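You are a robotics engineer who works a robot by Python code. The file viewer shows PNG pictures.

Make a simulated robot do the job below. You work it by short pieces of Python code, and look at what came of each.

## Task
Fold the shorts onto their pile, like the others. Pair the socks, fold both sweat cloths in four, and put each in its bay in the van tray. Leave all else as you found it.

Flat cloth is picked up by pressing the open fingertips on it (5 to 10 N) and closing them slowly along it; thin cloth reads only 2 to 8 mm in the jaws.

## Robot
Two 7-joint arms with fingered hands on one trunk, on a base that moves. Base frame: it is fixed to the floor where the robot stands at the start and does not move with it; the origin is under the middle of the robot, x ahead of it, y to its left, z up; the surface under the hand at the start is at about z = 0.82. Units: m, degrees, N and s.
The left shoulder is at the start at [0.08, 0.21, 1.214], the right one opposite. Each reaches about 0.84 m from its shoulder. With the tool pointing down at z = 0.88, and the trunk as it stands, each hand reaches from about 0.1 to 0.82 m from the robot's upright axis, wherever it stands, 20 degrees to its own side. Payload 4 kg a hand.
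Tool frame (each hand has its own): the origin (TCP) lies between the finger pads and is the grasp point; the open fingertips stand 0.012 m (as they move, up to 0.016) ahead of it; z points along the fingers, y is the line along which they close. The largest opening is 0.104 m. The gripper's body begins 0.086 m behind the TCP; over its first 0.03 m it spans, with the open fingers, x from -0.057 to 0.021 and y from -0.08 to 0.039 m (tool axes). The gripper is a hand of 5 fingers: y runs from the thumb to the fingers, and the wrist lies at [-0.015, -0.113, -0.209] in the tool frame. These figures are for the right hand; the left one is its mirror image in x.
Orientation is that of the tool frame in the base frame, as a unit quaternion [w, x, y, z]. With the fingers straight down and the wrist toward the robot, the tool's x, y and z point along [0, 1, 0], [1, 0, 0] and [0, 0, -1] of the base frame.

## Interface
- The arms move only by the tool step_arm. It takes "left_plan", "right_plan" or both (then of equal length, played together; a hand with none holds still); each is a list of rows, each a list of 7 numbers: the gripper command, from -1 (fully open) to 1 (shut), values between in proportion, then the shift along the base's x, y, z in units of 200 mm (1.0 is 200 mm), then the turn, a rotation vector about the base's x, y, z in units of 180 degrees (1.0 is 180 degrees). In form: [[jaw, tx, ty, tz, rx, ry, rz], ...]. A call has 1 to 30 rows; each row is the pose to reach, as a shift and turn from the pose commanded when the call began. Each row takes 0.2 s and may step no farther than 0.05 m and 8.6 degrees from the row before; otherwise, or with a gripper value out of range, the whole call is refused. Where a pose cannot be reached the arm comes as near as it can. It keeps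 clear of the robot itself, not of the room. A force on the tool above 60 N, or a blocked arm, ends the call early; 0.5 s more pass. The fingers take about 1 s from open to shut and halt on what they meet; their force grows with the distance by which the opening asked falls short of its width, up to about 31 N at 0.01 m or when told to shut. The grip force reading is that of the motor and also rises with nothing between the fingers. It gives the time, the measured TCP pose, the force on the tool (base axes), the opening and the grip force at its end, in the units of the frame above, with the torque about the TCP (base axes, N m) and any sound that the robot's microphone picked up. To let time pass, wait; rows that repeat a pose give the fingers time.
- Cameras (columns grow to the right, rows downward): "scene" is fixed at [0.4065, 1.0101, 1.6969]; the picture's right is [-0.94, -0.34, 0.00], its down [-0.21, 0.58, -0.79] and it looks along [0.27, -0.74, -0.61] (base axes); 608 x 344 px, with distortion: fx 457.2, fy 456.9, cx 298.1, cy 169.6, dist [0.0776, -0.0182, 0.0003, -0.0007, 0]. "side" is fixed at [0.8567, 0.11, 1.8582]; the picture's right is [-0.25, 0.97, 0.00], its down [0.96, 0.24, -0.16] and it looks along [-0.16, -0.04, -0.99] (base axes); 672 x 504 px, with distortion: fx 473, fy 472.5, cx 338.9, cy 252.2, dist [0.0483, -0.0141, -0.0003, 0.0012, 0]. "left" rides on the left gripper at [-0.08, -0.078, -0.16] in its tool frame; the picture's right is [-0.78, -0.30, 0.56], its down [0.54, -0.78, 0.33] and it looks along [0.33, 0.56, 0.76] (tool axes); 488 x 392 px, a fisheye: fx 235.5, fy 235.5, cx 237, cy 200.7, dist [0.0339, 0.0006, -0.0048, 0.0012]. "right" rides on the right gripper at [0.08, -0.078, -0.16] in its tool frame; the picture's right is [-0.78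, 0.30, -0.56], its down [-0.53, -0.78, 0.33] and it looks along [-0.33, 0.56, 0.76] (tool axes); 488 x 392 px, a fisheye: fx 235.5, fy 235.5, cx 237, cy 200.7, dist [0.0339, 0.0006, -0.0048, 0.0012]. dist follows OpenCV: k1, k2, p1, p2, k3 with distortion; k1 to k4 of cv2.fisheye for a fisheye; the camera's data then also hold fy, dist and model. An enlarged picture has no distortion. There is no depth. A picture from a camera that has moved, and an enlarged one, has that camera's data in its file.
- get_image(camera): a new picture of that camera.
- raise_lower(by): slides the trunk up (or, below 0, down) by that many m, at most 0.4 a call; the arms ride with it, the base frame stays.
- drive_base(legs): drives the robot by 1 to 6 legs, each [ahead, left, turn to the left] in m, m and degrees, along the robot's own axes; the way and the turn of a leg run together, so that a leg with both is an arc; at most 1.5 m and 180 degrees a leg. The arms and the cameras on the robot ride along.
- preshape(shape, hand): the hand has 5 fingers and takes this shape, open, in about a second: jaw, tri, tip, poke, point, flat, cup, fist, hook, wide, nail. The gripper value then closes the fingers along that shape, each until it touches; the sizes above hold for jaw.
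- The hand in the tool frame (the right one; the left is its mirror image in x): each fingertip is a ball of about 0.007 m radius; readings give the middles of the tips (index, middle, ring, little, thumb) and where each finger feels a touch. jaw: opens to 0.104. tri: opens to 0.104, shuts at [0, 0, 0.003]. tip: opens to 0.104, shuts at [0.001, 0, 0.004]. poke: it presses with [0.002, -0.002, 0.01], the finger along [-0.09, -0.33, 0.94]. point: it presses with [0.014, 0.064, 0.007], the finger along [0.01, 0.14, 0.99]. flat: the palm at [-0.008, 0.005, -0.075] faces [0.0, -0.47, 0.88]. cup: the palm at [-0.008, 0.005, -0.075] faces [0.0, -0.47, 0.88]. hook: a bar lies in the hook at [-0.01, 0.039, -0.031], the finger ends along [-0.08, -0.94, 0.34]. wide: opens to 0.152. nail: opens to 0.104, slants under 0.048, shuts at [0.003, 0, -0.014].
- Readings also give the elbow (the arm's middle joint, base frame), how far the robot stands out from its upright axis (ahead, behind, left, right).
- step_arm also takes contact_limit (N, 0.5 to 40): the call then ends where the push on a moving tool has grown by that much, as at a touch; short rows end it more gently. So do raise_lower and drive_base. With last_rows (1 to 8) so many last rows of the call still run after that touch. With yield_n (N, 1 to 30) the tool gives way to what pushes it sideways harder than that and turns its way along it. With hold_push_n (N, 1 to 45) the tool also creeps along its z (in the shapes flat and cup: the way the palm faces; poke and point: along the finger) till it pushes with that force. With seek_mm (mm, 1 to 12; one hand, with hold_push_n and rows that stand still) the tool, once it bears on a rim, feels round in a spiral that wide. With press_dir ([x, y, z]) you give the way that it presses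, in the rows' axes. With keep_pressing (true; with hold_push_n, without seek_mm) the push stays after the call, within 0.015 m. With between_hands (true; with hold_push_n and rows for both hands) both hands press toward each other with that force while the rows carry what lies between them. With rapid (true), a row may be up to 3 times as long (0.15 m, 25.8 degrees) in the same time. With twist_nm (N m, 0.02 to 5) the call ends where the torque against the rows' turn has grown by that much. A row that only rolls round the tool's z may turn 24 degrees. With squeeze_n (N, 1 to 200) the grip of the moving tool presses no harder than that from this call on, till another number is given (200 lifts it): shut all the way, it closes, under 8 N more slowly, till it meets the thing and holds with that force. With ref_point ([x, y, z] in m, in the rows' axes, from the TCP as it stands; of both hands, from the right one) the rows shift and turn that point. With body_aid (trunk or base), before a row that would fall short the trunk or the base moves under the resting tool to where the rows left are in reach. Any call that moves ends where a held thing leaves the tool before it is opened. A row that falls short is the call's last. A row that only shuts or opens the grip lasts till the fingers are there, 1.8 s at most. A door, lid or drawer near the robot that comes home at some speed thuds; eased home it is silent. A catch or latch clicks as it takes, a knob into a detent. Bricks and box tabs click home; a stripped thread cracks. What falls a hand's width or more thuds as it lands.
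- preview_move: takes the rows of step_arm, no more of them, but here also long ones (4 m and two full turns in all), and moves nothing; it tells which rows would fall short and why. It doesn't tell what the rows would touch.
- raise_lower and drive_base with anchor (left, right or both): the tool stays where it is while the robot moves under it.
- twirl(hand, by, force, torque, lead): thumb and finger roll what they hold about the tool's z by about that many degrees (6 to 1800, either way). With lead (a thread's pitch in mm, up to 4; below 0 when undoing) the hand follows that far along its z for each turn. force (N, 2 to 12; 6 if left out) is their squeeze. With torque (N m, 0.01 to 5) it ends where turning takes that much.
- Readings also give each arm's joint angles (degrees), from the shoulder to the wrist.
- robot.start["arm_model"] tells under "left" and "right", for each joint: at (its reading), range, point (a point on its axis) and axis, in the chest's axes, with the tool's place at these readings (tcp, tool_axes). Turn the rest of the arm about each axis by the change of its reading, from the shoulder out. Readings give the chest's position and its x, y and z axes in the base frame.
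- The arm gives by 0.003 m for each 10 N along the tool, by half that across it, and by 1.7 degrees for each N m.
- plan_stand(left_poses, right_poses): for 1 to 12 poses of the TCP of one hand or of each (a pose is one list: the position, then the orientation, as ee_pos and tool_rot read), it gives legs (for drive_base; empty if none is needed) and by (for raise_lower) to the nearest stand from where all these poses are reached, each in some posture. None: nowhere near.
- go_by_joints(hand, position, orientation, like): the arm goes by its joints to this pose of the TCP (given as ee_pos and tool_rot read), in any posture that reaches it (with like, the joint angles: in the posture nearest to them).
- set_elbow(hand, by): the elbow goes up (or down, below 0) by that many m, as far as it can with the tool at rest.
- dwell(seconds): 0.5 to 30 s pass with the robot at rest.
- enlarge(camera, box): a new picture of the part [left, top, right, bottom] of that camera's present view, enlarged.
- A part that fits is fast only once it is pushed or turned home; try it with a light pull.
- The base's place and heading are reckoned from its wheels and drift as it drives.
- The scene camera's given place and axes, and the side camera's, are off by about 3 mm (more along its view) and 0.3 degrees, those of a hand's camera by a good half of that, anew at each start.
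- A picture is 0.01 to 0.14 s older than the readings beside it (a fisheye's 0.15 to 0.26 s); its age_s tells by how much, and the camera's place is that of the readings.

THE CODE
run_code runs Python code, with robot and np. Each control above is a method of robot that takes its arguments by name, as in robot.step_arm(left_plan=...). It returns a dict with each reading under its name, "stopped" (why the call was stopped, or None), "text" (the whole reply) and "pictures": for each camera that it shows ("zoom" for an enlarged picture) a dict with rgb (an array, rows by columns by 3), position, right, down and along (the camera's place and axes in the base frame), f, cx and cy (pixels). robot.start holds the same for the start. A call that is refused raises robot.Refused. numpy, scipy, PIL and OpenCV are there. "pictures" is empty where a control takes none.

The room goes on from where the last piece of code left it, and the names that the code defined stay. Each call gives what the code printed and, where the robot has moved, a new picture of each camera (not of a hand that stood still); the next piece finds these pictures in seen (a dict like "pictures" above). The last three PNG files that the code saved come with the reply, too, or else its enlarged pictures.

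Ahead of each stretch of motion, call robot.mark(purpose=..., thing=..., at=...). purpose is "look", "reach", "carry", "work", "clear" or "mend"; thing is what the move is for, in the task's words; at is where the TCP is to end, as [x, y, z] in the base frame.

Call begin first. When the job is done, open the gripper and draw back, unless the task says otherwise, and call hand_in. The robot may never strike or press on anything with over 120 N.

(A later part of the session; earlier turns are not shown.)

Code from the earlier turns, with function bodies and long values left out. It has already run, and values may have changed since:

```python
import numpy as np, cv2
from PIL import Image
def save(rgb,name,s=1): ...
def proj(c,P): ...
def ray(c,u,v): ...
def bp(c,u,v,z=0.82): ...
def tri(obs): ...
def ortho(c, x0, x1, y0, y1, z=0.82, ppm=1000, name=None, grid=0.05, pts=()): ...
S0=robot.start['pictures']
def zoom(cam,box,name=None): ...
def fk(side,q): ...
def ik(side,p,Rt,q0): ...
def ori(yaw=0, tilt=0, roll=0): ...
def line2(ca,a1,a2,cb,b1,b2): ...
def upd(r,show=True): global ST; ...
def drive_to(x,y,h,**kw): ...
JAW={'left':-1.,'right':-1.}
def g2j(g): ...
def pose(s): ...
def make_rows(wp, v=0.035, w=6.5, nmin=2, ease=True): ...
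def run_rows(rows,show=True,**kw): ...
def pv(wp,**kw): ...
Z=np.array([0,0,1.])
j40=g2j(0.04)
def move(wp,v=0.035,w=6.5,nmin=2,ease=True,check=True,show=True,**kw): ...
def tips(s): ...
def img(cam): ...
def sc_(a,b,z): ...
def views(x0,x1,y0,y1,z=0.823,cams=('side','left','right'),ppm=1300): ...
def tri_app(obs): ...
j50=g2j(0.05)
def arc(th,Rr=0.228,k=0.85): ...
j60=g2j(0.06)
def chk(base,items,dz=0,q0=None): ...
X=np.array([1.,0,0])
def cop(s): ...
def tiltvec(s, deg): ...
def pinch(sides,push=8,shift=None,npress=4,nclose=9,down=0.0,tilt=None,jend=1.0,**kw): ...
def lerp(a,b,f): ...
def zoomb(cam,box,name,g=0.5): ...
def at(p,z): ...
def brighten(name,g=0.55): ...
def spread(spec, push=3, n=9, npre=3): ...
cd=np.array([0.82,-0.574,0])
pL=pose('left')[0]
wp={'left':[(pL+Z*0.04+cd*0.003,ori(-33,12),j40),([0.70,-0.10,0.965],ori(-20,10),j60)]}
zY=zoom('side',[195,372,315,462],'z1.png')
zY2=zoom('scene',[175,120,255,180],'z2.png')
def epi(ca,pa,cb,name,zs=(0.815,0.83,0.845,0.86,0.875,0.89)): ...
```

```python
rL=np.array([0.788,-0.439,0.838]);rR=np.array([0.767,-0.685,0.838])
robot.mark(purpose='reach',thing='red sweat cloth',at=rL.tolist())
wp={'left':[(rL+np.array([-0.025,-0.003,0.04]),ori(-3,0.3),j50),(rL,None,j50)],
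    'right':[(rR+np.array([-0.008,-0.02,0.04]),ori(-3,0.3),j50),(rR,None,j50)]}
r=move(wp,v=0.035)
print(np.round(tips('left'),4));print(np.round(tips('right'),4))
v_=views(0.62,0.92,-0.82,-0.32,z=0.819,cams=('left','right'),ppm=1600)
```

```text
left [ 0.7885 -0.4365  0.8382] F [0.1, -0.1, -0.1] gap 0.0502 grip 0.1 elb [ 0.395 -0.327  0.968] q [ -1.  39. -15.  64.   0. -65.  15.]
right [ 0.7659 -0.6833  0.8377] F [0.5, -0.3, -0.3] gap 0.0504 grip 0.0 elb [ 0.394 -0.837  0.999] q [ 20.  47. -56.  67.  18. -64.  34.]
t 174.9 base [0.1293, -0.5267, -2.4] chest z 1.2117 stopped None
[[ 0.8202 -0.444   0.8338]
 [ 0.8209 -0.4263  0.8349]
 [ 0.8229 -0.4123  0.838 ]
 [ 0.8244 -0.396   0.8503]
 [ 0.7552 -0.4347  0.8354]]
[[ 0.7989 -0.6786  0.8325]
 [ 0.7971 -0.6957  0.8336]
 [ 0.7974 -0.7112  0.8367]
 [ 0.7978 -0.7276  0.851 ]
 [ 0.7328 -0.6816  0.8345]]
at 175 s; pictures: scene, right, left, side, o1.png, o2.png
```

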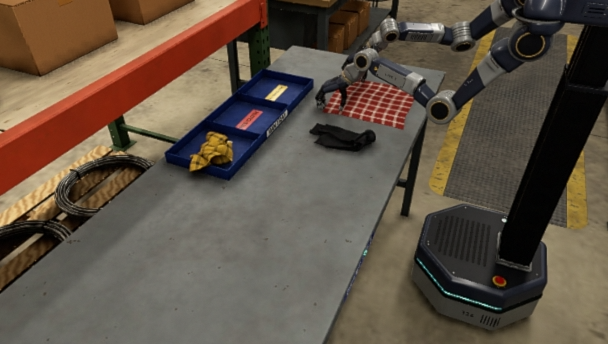

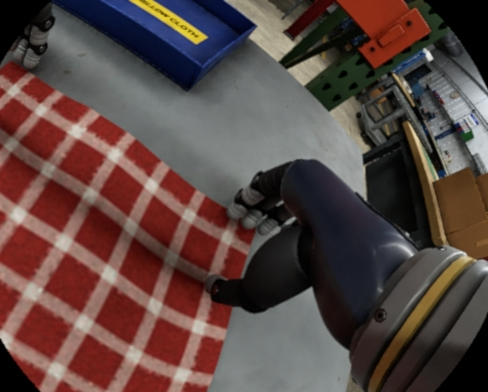

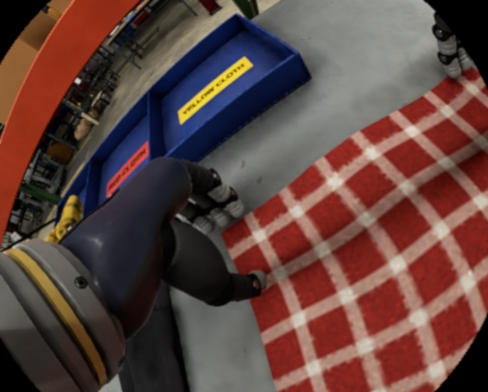

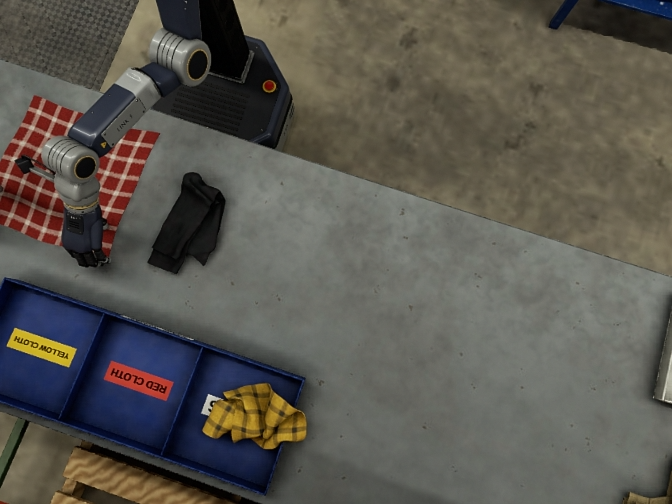

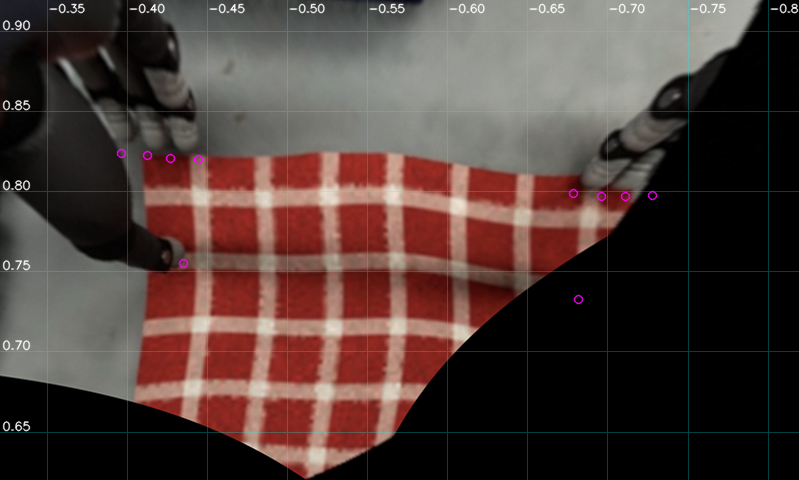

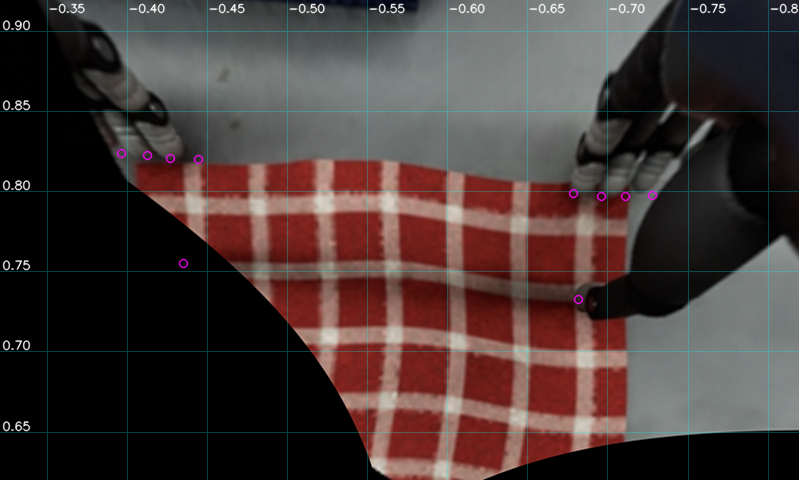

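```python
def pinch(sides,push=8,shift=None,npress=4,nclose=9,down=0.0,tilt=None,pre=None,jend=1.0,**kw):
    rows={}
    for s in sides:
        j0=JAW[s];sh=np.zeros(3) if shift is None else np.asarray(shift[s] if isinstance(shift,dict) else shift,float)
        tv=np.zeros(3) if not tilt or s not in tilt else tiltvec(s,tilt[s])
        pr=np.zeros(3) if not pre or s not in pre else np.asarray(pre[s],float)
        l=[[j0,*((pr-Z*down*min(1,(i+1)/2))/0.2),*tv] for i in range(npress)]
        for i in range(nclose):
            f=(i+1)/nclose;l.append([j0+(jend-j0)*f,*((pr+sh*f-Z*down)/0.2),*tv])
        l.append(list(l[-1]))
        rows[s+'_plan']=[[float(x) for x in q] for q in l]
    return run_rows(rows,hold_push_n=push,**kw)
Ur=np.array([0.998,-0.06,0]);Vr=np.array([0.06,0.998,0])
robot.mark(purpose='work',thing='red sweat cloth',at=(rL-Ur*0.03-Z*.007).tolist())
r=pinch(['left','right'],8,shift=-Ur*0.027,down=0.003,npress=4,nclose=9,pre={'left':-Ur*0.004},tilt={'right':0.4})
print(np.round(tips('left'),4));print(np.round(tips('right'),4))
zA=zoom('left',[170,170,320,320],'z1.png');zB=zoom('right',[160,170,310,320],'z2.png')
```

```text
left [ 0.7584 -0.4349  0.8314] F [-0.5, 0.6, 9.8] gap 0.0059 grip 30.9 elb [ 0.369 -0.322  0.95 ] q [ -0.  33. -15.  71.  -1. -66.  15.]
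right [ 0.7405 -0.6796  0.8322] F [0.8, 2.4, 10.2] gap 0.009 grip 31.2 elb [ 0.368 -0.839  0.981] q [ 24.  42. -58.  73.  14. -65.  35.]
t 178.2 base [0.1292, -0.5267, -2.4] chest z 1.214 stopped None
[[ 0.7703 -0.4448  0.8281]
 [ 0.765  -0.425   0.8307]
 [ 0.7656 -0.4082  0.8314]
 [ 0.7672 -0.3939  0.8433]
 [ 0.7568 -0.4391  0.8329]]
[[ 0.7537 -0.6787  0.8299]
 [ 0.7496 -0.691   0.8295]
 [ 0.7465 -0.7072  0.8312]
 [ 0.7477 -0.7233  0.8451]
 [ 0.7416 -0.6783  0.8339]]
at 178 s; pictures: scene, right, left, side, z1.png, z2.png
```

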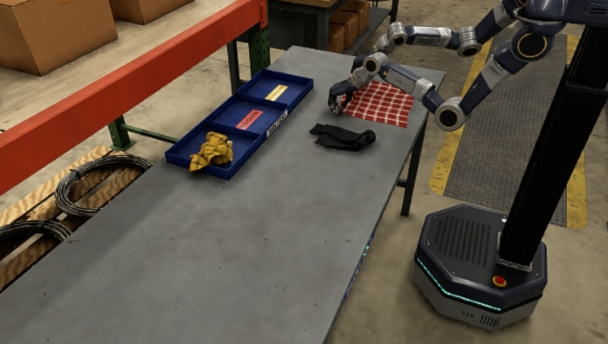

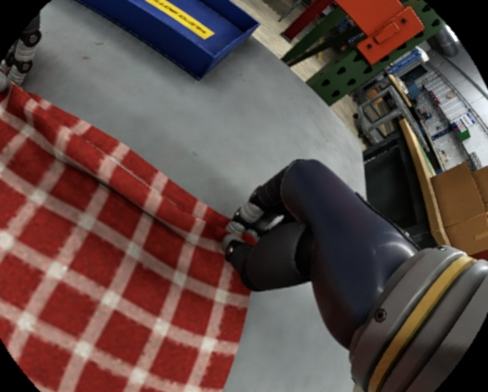

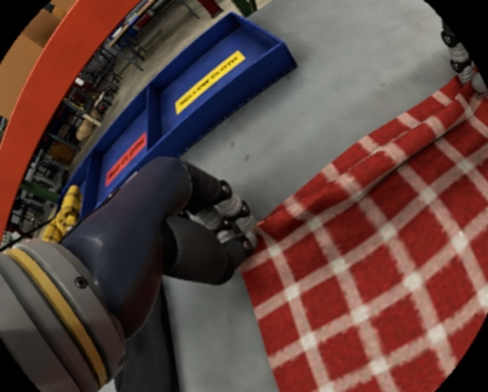

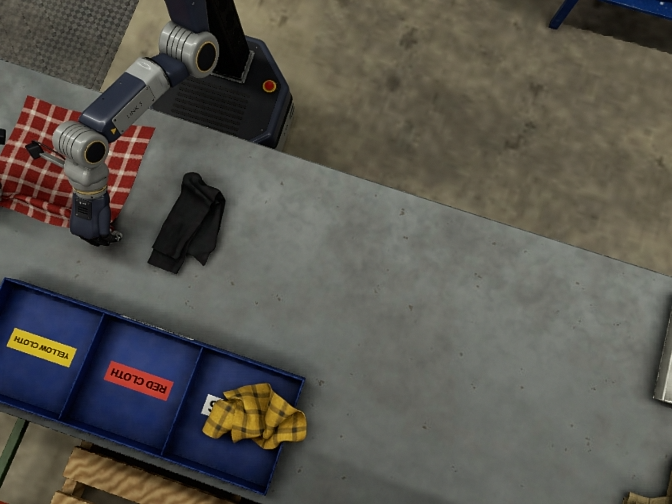

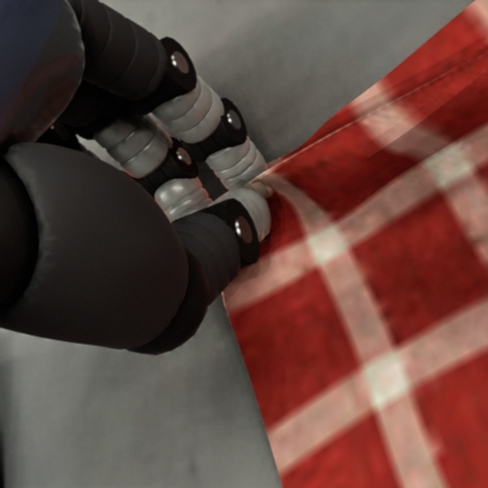

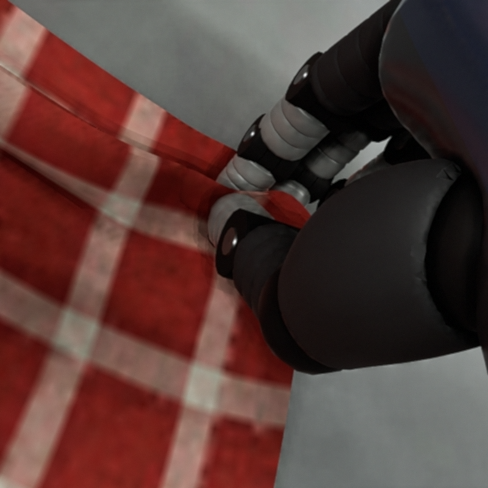

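```python
pL0,pR0=pose('left')[0],pose('right')[0]
robot.mark(purpose='work',thing='red sweat cloth',at=(pL0-Ur*0.05+Z*0.07).tolist())
wp={s:[(p-Ur*0.003+Z*0.02,None,1),(p-Ur*0.022+Z*0.052,ori(-3,5),1),(p-Ur*0.05+Z*0.07,ori(-3,10),1)] for s,p in (('left',pL0),('right',pR0))}
r=move(wp,v=0.014)
v_=views(0.42,0.92,-0.82,-0.32,z=0.819,cams=('left','right'),ppm=1600)
zC=zoom('scene',[310,60,430,140],'z3.png')
```

```text
left [ 0.7064 -0.4318  0.8953] F [0.2, -0.1, -0.1] gap 0.0002 grip 31.0 elb [ 0.319 -0.321  0.929] q [  0.  23. -16.  96.  -7. -73.  16.]
right [ 0.6887 -0.6786  0.8961] F [0.7, -0.1, -0.6] gap 0.001 grip 30.7 elb [ 0.321 -0.846  0.962] q [ 33.  34. -62.  97.   5. -74.  36.]
t 181.2 base [0.1293, -0.5267, -2.4] chest z 1.2123 stopped None
at 181 s; pictures: scene, right, left, side, o1.png, o2.png, z3.png
```

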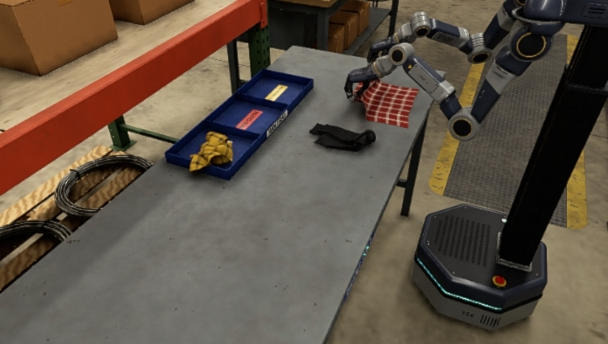

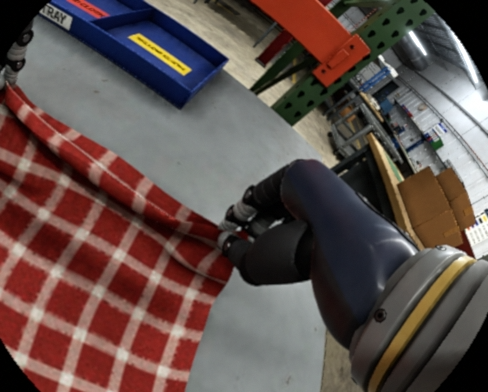

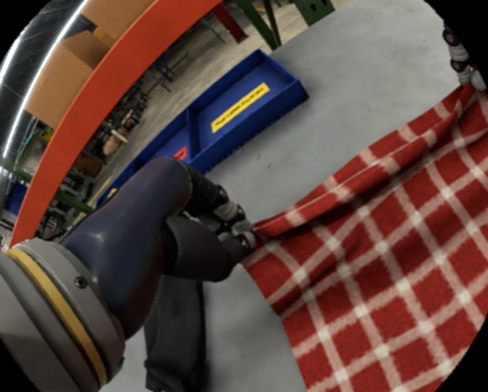

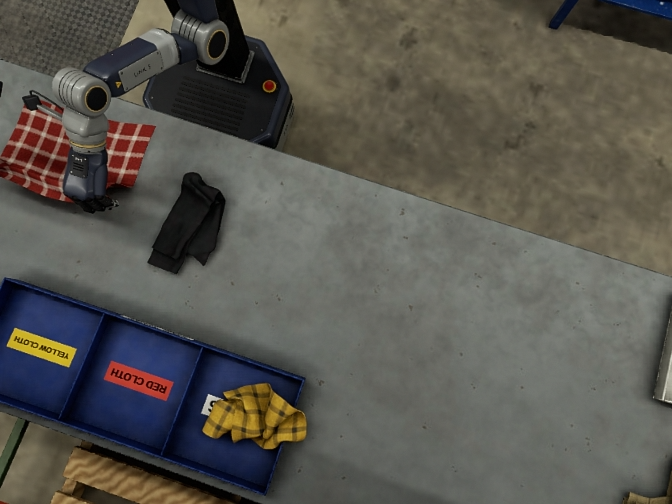

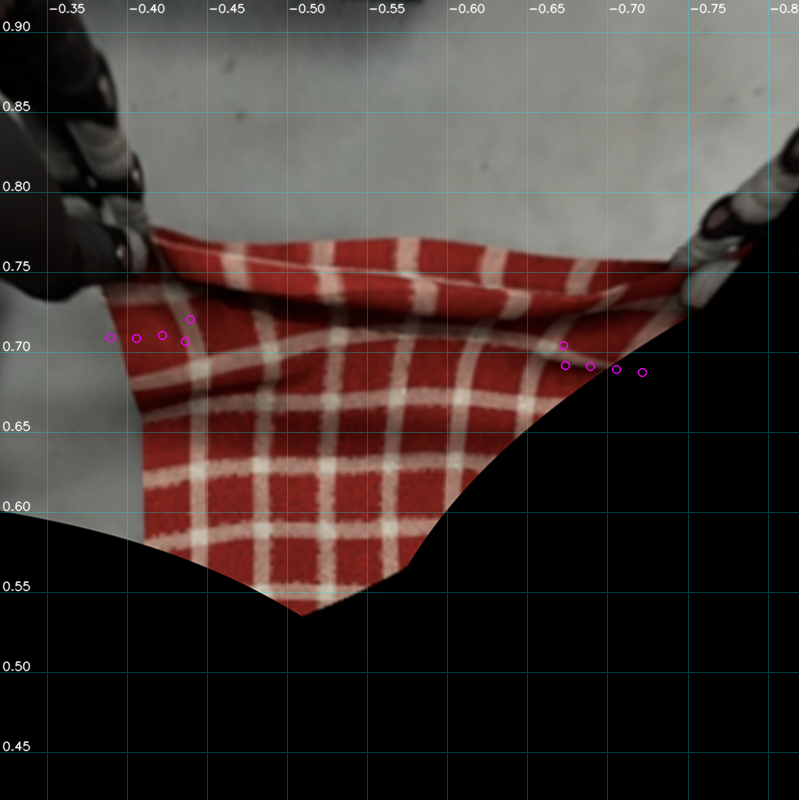

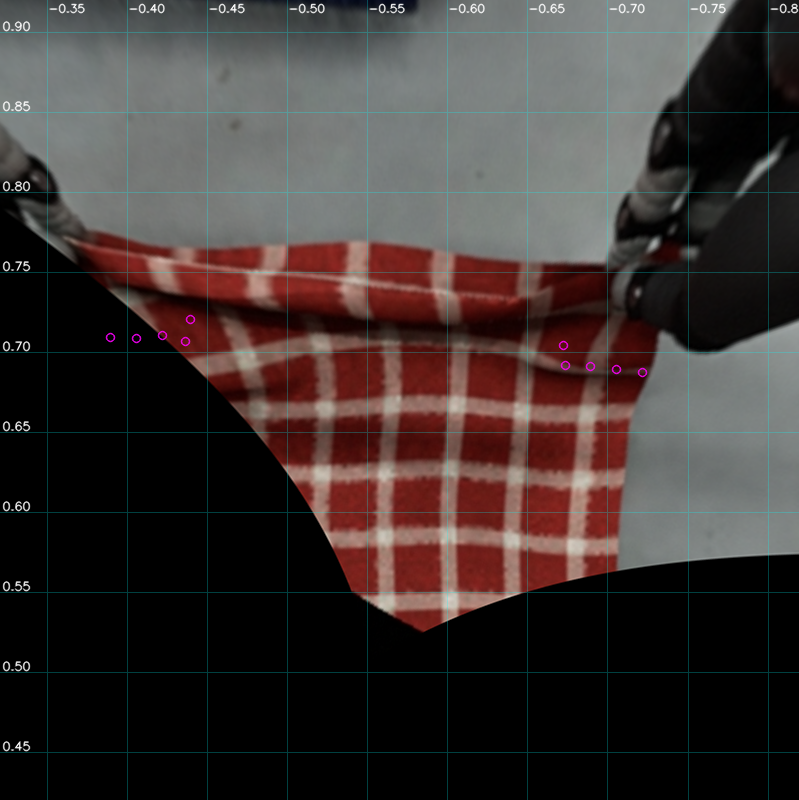

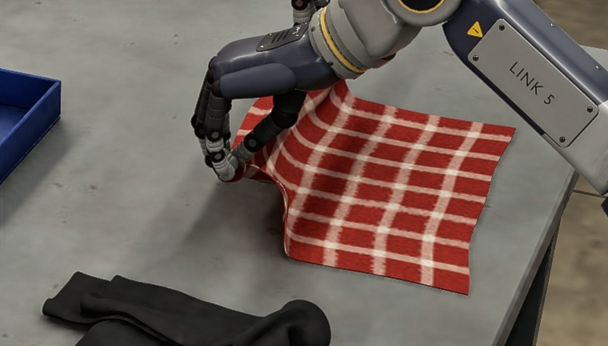

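```python
nl=bp(zC,467,295,0.819);nr=bp(zC,516,127,0.819)
nl0=bp(S0['scene'],403.8,128.7,0.819);nr0=bp(S0['scene'],419.5,90.8,0.819)
print(nl,nr,nl0,nr0, bp(seen['side'],155,126,.819),bp(S0['side'],159.3,132.8,.819))
dl=bp(seen['side'],155,126,.819)-bp(S0['side'],159.3,132.8,.819);print(dl)
```

```text
[ 0.50943679 -0.40695049  0.819     ] [ 0.51374008 -0.71223992  0.819     ] [ 0.5217351  -0.39993347  0.819     ] [ 0.51108135 -0.69912116  0.819     ] [ 0.51128027 -0.4155614   0.819     ] [ 0.52454203 -0.40125968  0.819     ]
[-0.01326176 -0.01430171  0.        ]
at 181 s; pictures: none, as the robot has not moved
```

```python
eL=np.array([0.556,-0.431,0.843]);eR=np.array([0.549,-0.678,0.843])
robot.mark(purpose='work',thing='red sweat cloth',at=eL.tolist())
wp={s:[(at(e+X*0.085,0.905),ori(-2,18),1),(at(e+X*0.025,0.88),ori(-1.5,26),1),(e,ori(-1.5,28),1)] for s,e in (('left',eL),('right',eR))}
r=move(wp,v=0.018)
v_=views(0.42,0.82,-0.78,-0.33,z=0.821,cams=('side','scene'),ppm=1600)
zA=zoom('left',[180,100,460,340],'z1.png')
```

```text
left [ 0.5556 -0.4319  0.8413] F [0.5, -0.7, 1.1] gap 0.0001 grip 31.0 elb [ 0.076 -0.308  0.948] q [  0. -25. -20. 115. -42. -32.  38.]
right [ 0.549  -0.6802  0.8426] F [0.1, -0.1, 0.0] gap 0.001 grip 31.4 elb [ 0.048 -0.664  0.964] q [ 27. -31. -29. 116.  -8. -23.  -7.]
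t 184.5 base [0.1293, -0.5267, -2.4] chest z 1.2134 stopped None
at 185 s; pictures: scene, right, left, side, o1.png, o2.png, z1.png
```

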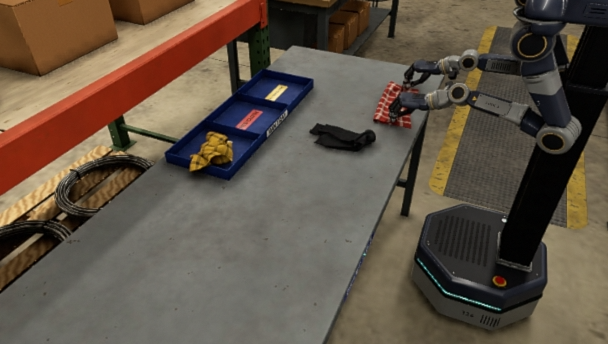

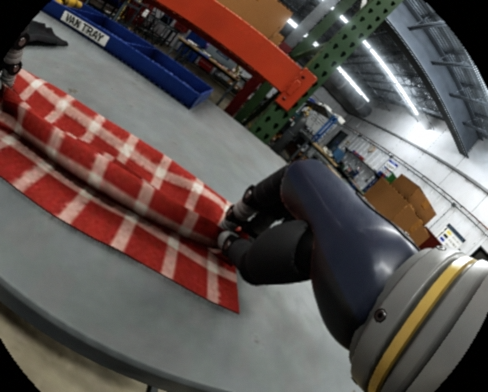

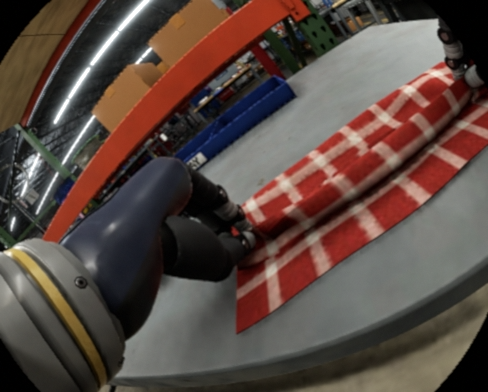

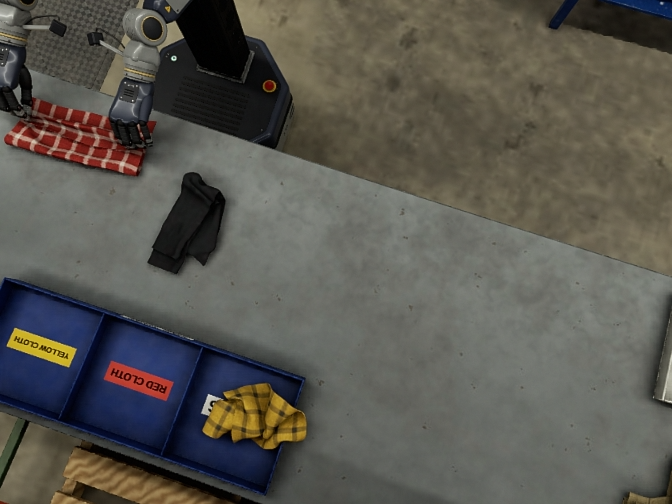

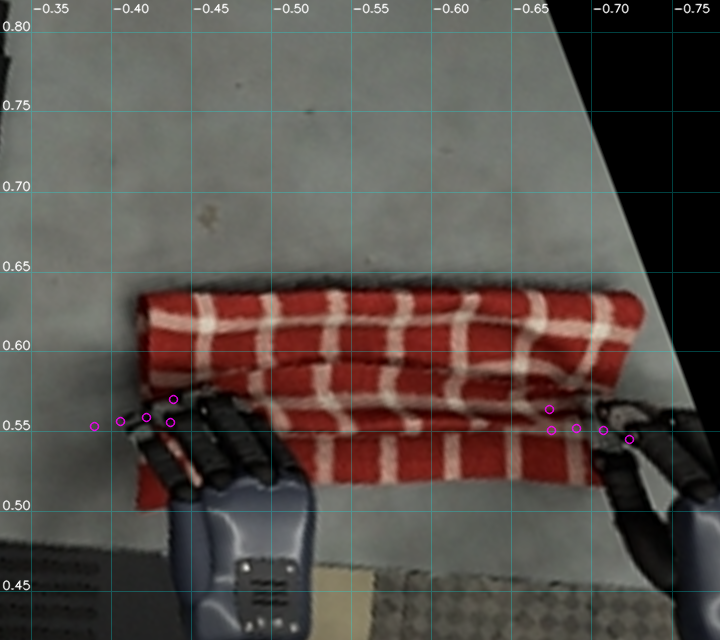

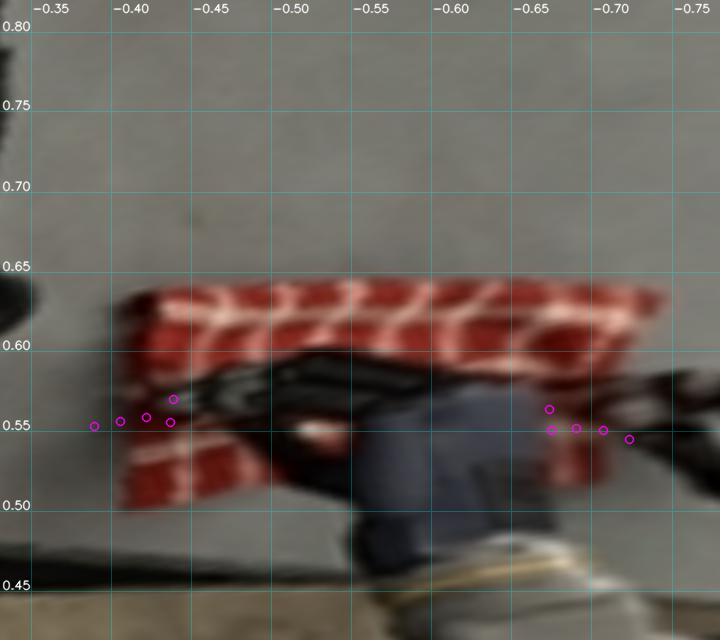

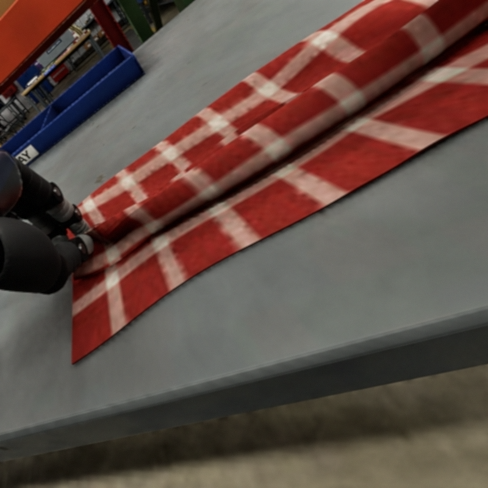

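```python
zA=zoom('side',[0,90,170,190],'z1.png');zB=zoom('scene',[365,70,435,135],'z2.png');zC=zoom('right',[0,60,260,320],'z3.png')
```

```text
at 185 s; pictures: z1.png, z2.png, z3.png
```

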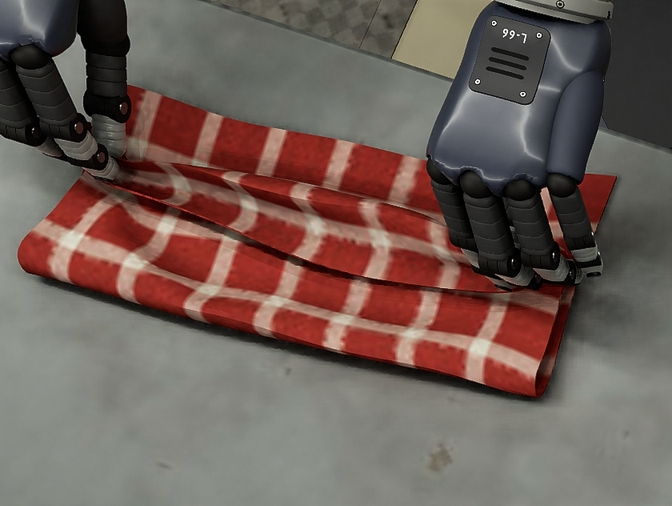

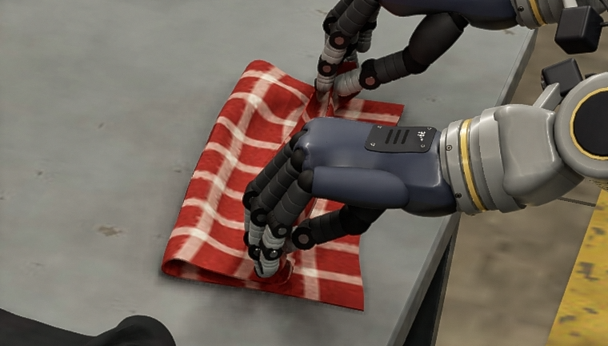

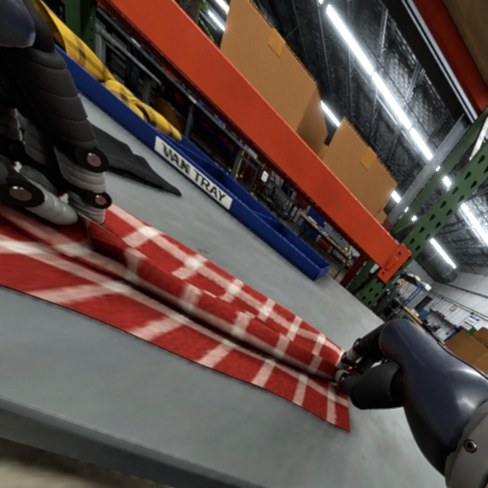

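```python
pL,pR=pose('left')[0],pose('right')[0]
robot.mark(purpose='work',thing='red sweat cloth',at=(pL+X*0.034).tolist())
wp={s:[(at(p+X*0.022,0.872),ori(-1.5,24),1),(at(p+X*0.046,0.872),ori(-1.5,22),1),(at(p+X*d,0.843),ori(-1.5,24),1)] for s,p,d in (('left',pL,0.032),('right',pR,0.037))}
r=move(wp,v=0.016,show=False)
pL,pR=pose('left')[0],pose('right')[0]
j24=g2j(0.024)
wp={s:[(p-X*0.006+Z*0.002,ori(-1.5,16),j24),(p-X*0.004+Z*0.012,ori(-1.5,6),j24)] for s,p in (('left',pL),('right',pR))}
r=move(wp,v=0.006,w=4)
v_=views(0.42,0.82,-0.78,-0.33,z=0.826,cams=('side',),ppm=1600)
zA=zoom('side',[0,90,170,190],'z1.png');zB=zoom('scene',[365,70,435,135],'z2.png')
```

```text
left [ 0.5851 -0.4324  0.8564] F [-0.5, 0.5, -0.5] gap 0.0239 grip 0.0 elb [ 0.2   -0.317  0.915] q [ -2.   0. -18. 114. -15. -73.  19.]
right [ 0.5843 -0.6779  0.8562] F [0.9, 0.7, 0.7] gap 0.0229 grip 0.1 elb [ 0.188 -0.748  0.91 ] q [ 32.   1. -48. 113. -10. -72.  14.]
t 188.5 base [0.1293, -0.5267, -2.4] chest z 1.2118 stopped None
at 189 s; pictures: scene, right, left, side, o1.png, z1.png, z2.png
```

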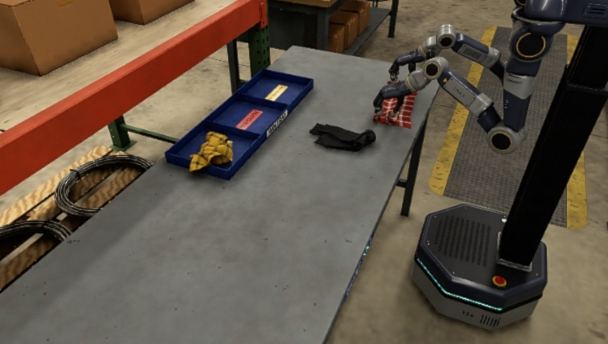

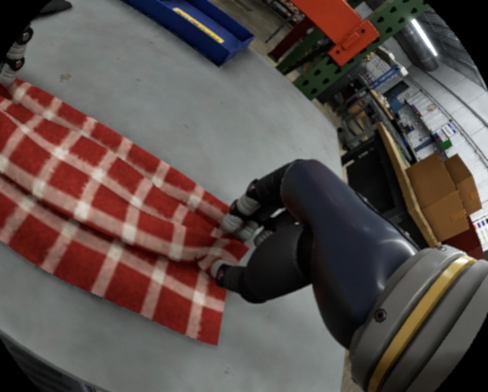

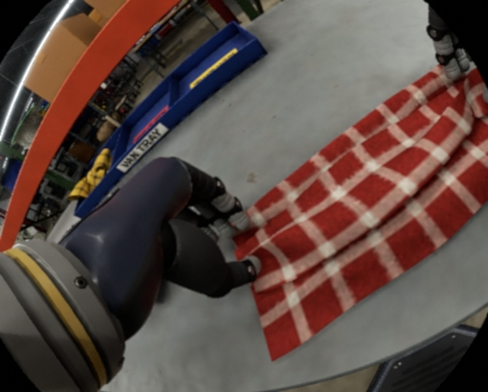

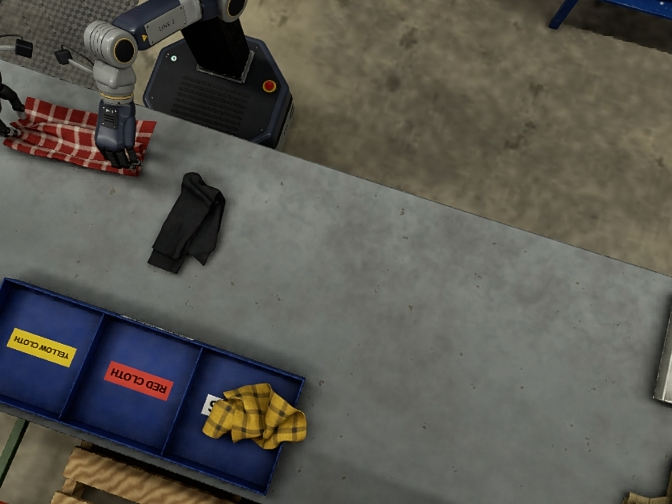

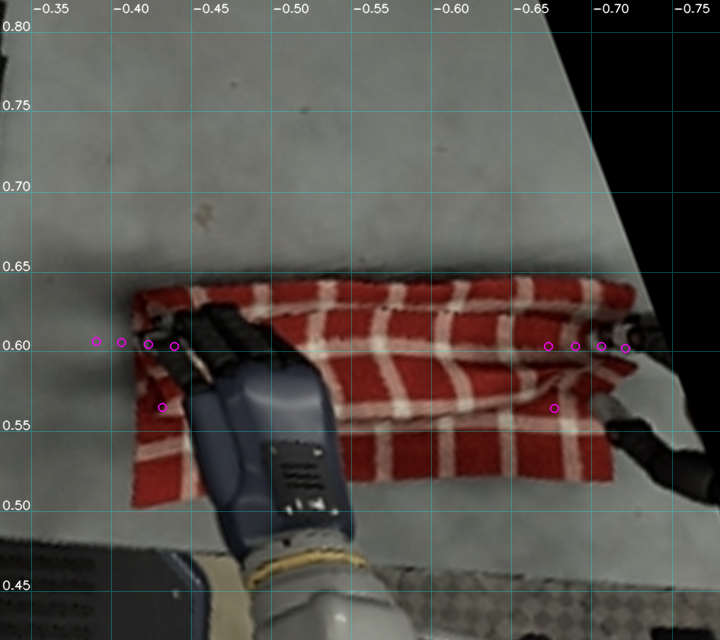

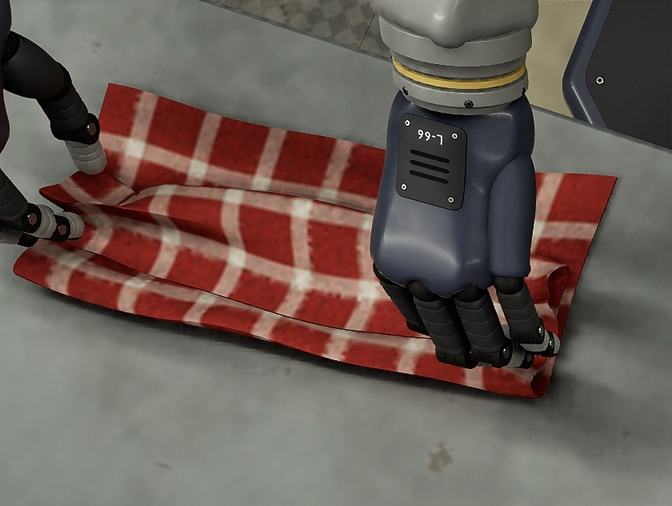

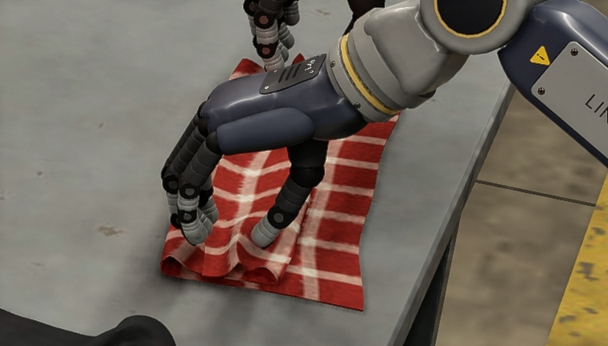

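```python
v_=views(0.47,0.70,-0.76,-0.36,z=0.826,cams=('left','right'),ppm=2400)
zA=zoom('right',[130,170,290,330],'z1.png')
```

```text
at 189 s; pictures: o1.png, o2.png, z1.png
```

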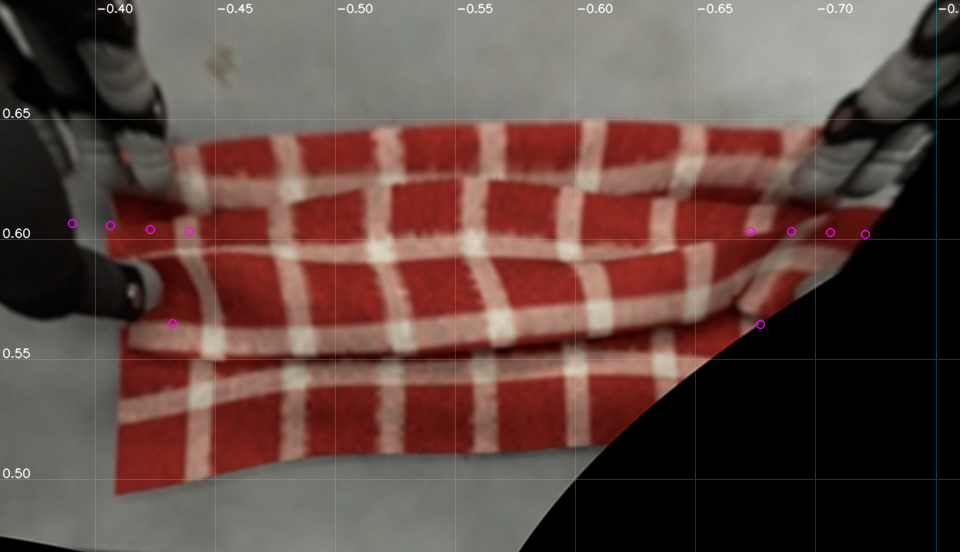

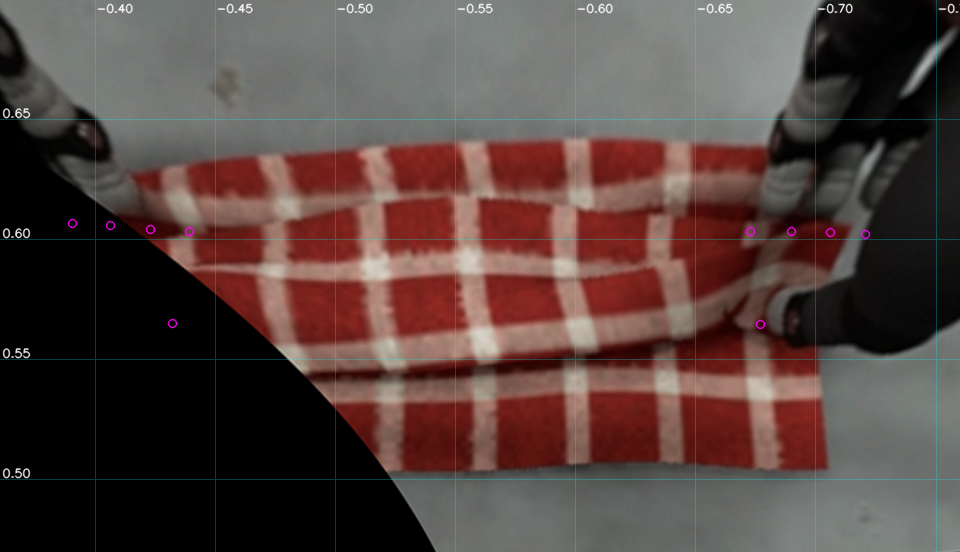

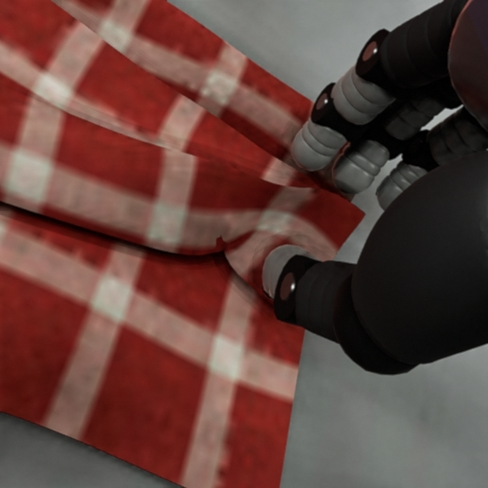

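```python
j75=g2j(0.075);aL=np.array([0.578,-0.434,0.8365]);aR=np.array([0.574,-0.678,0.8365])
robot.mark(purpose='mend',thing='red sweat cloth',at=(aL-X*0.061).tolist())
wp={s:[(at(a,0.858),ori(-1.5,2),j75),(a,ori(-1.5,0.5),j75)] for s,a in (('left',aL),('right',aR))}
r=move(wp,v=0.007,nmin=6,show=False)
n=10
rows={s+'_plan']if False else s+'_plan':None for s in ()} if False else {}
```

```text
Traceback (most recent call last):
  File "code88", line 7
    rows={s+'_plan']if False else s+'_plan':None for s in ()} if False else {}
                   ^
SyntaxError: closing parenthesis ']' does not match opening parenthesis '{'
at 189 s; pictures: none, as the robot has not moved
```

```python
j75=g2j(0.075);aL=np.array([0.578,-0.434,0.8365]);aR=np.array([0.574,-0.678,0.8365])
robot.mark(purpose='mend',thing='red sweat cloth',at=(aL-X*0.061).tolist())
wp={s:[(at(a,0.858),ori(-1.5,2),j75),(a,ori(-1.5,0.5),j75)] for s,a in (('left',aL),('right',aR))}
r=move(wp,v=0.007,nmin=6)
def glide(spec,n=10,**kw):
    # spec: {side:(shift, end jaw)}; jaw and shift run evenly together
    rows={}
    for s,(sh,j1) in spec.items():
        j0=JAW[s];l=[[float(j0+(j1-j0)*(i+1)/n),*map(float,np.asarray(sh)*(i+1)/n/0.2),0,0,0] for i in range(n)];l.append(list(l[-1]));rows[s+'_plan']=l
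    return run_rows(rows,**kw)
zA=zoom('scene',[365,70,435,135],'z1.png')
r=glide({'left':(-X*0.06,1),'right':(-X*0.052,1)})
zB=zoom('scene',[365,70,435,135],'z2.png');zC=zoom('side',[0,90,170,190],'z3.png')
```

```text
left [ 0.5782 -0.4314  0.8354] F [-0.3, 0.3, 0.0] gap 0.0771 grip 0.1 elb [ 0.211 -0.314  0.912] q [ -1.   2. -18. 111. -12. -77.  19.]
right [ 0.5726 -0.6785  0.8364] F [0.7, -0.4, 0.5] gap 0.0769 grip 0.0 elb [ 0.193 -0.753  0.911] q [ 32.   2. -47. 111.  -7. -75.  14.]
t 190.4 base [0.1293, -0.5267, -2.4] chest z 1.2118 stopped None
left [ 0.5186 -0.4338  0.8363] F [0.7, 0.6, 1.1] gap 0.0 grip 12.7 elb [ 0.153 -0.31   0.92 ] q [ -3. -10. -19. 120. -17. -76.  21.]
right [ 0.5192 -0.679   0.8379] F [-0.3, -0.5, 1.0] gap 0.0 grip 18.7 elb [ 0.127 -0.701  0.922] q [ 36. -13. -45. 120. -12. -72.   4.]
t 193.1 base [0.1293, -0.5267, -2.4] chest z 1.2118 stopped None
at 193 s; pictures: scene, right, left, side, z1.png, z2.png, z3.png
```

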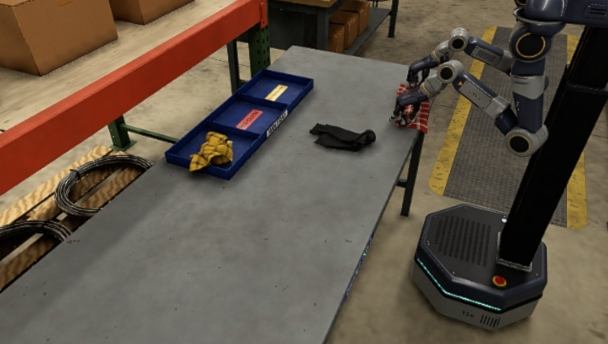

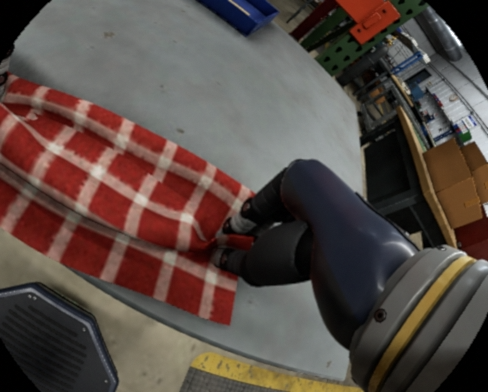

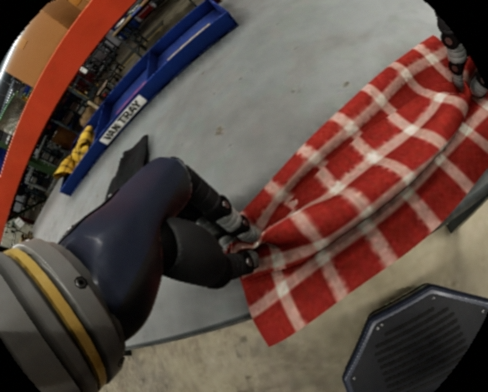

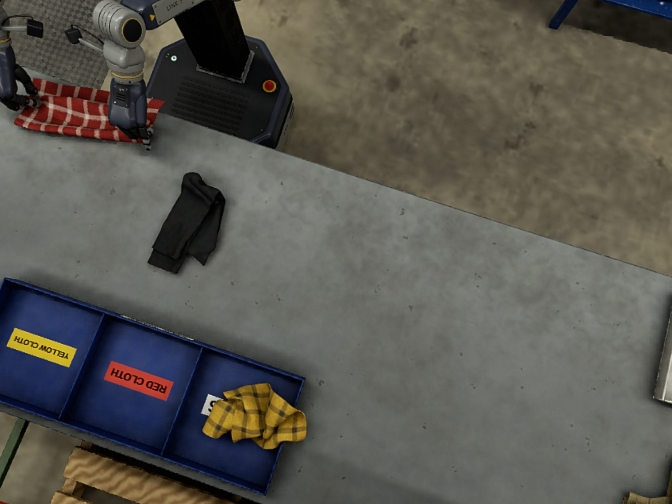

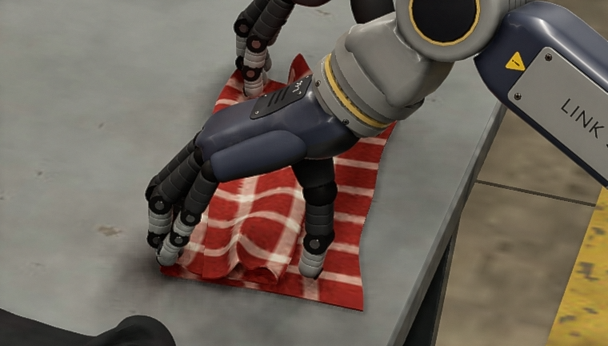

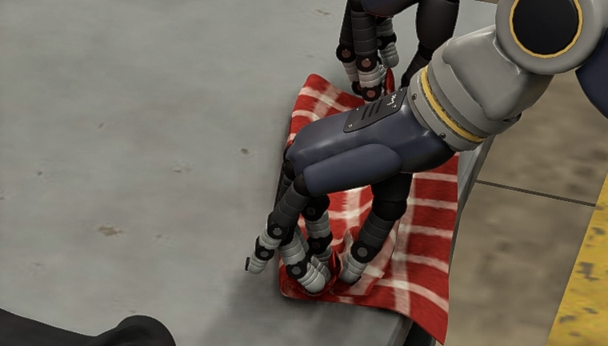

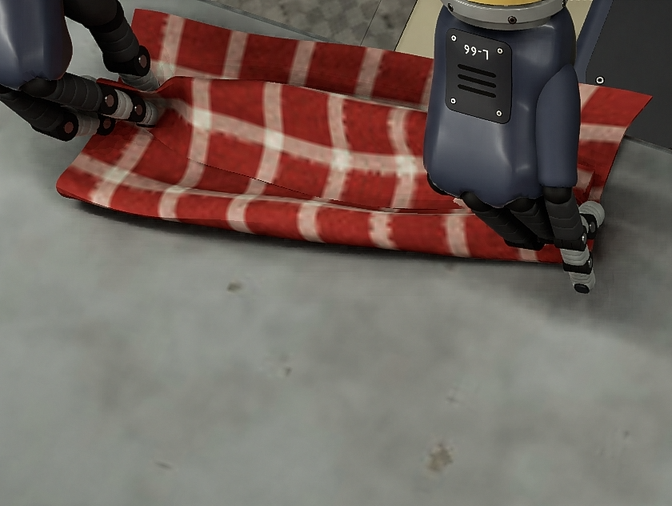

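```python
r=upd(robot.dwell(seconds=0.5))
print(np.round(tips('left'),4));print(np.round(tips('right'),4))
zA=zoom('left',[190,170,350,350],'z1.png');zB=zoom('right',[140,170,300,330],'z2.png')
v_=views(0.40,0.65,-0.76,-0.36,z=0.826,cams=('side',),ppm=2400)
```

```text
left [ 0.5184 -0.4338  0.8366] F [-1.1, -0.6, 1.4] gap 0.0 grip 31.0 elb [ 0.153 -0.31   0.92 ] q [ -3. -10. -19. 120. -17. -76.  21.]
right [ 0.5192 -0.6788  0.8383] F [-0.5, -0.1, 1.9] gap 0.0 grip 31.2 elb [ 0.128 -0.701  0.922] q [ 36. -13. -45. 120. -12. -72.   4.]
t 196.5 base [0.1293, -0.5267, -2.4] chest z 1.2118 stopped None
[[ 0.5225 -0.4409  0.8314]
 [ 0.5204 -0.4207  0.8337]
 [ 0.519  -0.407   0.8355]
 [ 0.5512 -0.3929  0.8491]
 [ 0.5096 -0.4328  0.8331]]
[[ 0.5244 -0.6726  0.8333]
 [ 0.5234 -0.6881  0.8333]
 [ 0.5171 -0.707   0.839 ]
 [ 0.5203 -0.7206  0.8504]
 [ 0.5116 -0.6776  0.8343]]
at 197 s; pictures: scene, side, z1.png, z2.png, o1.png
```

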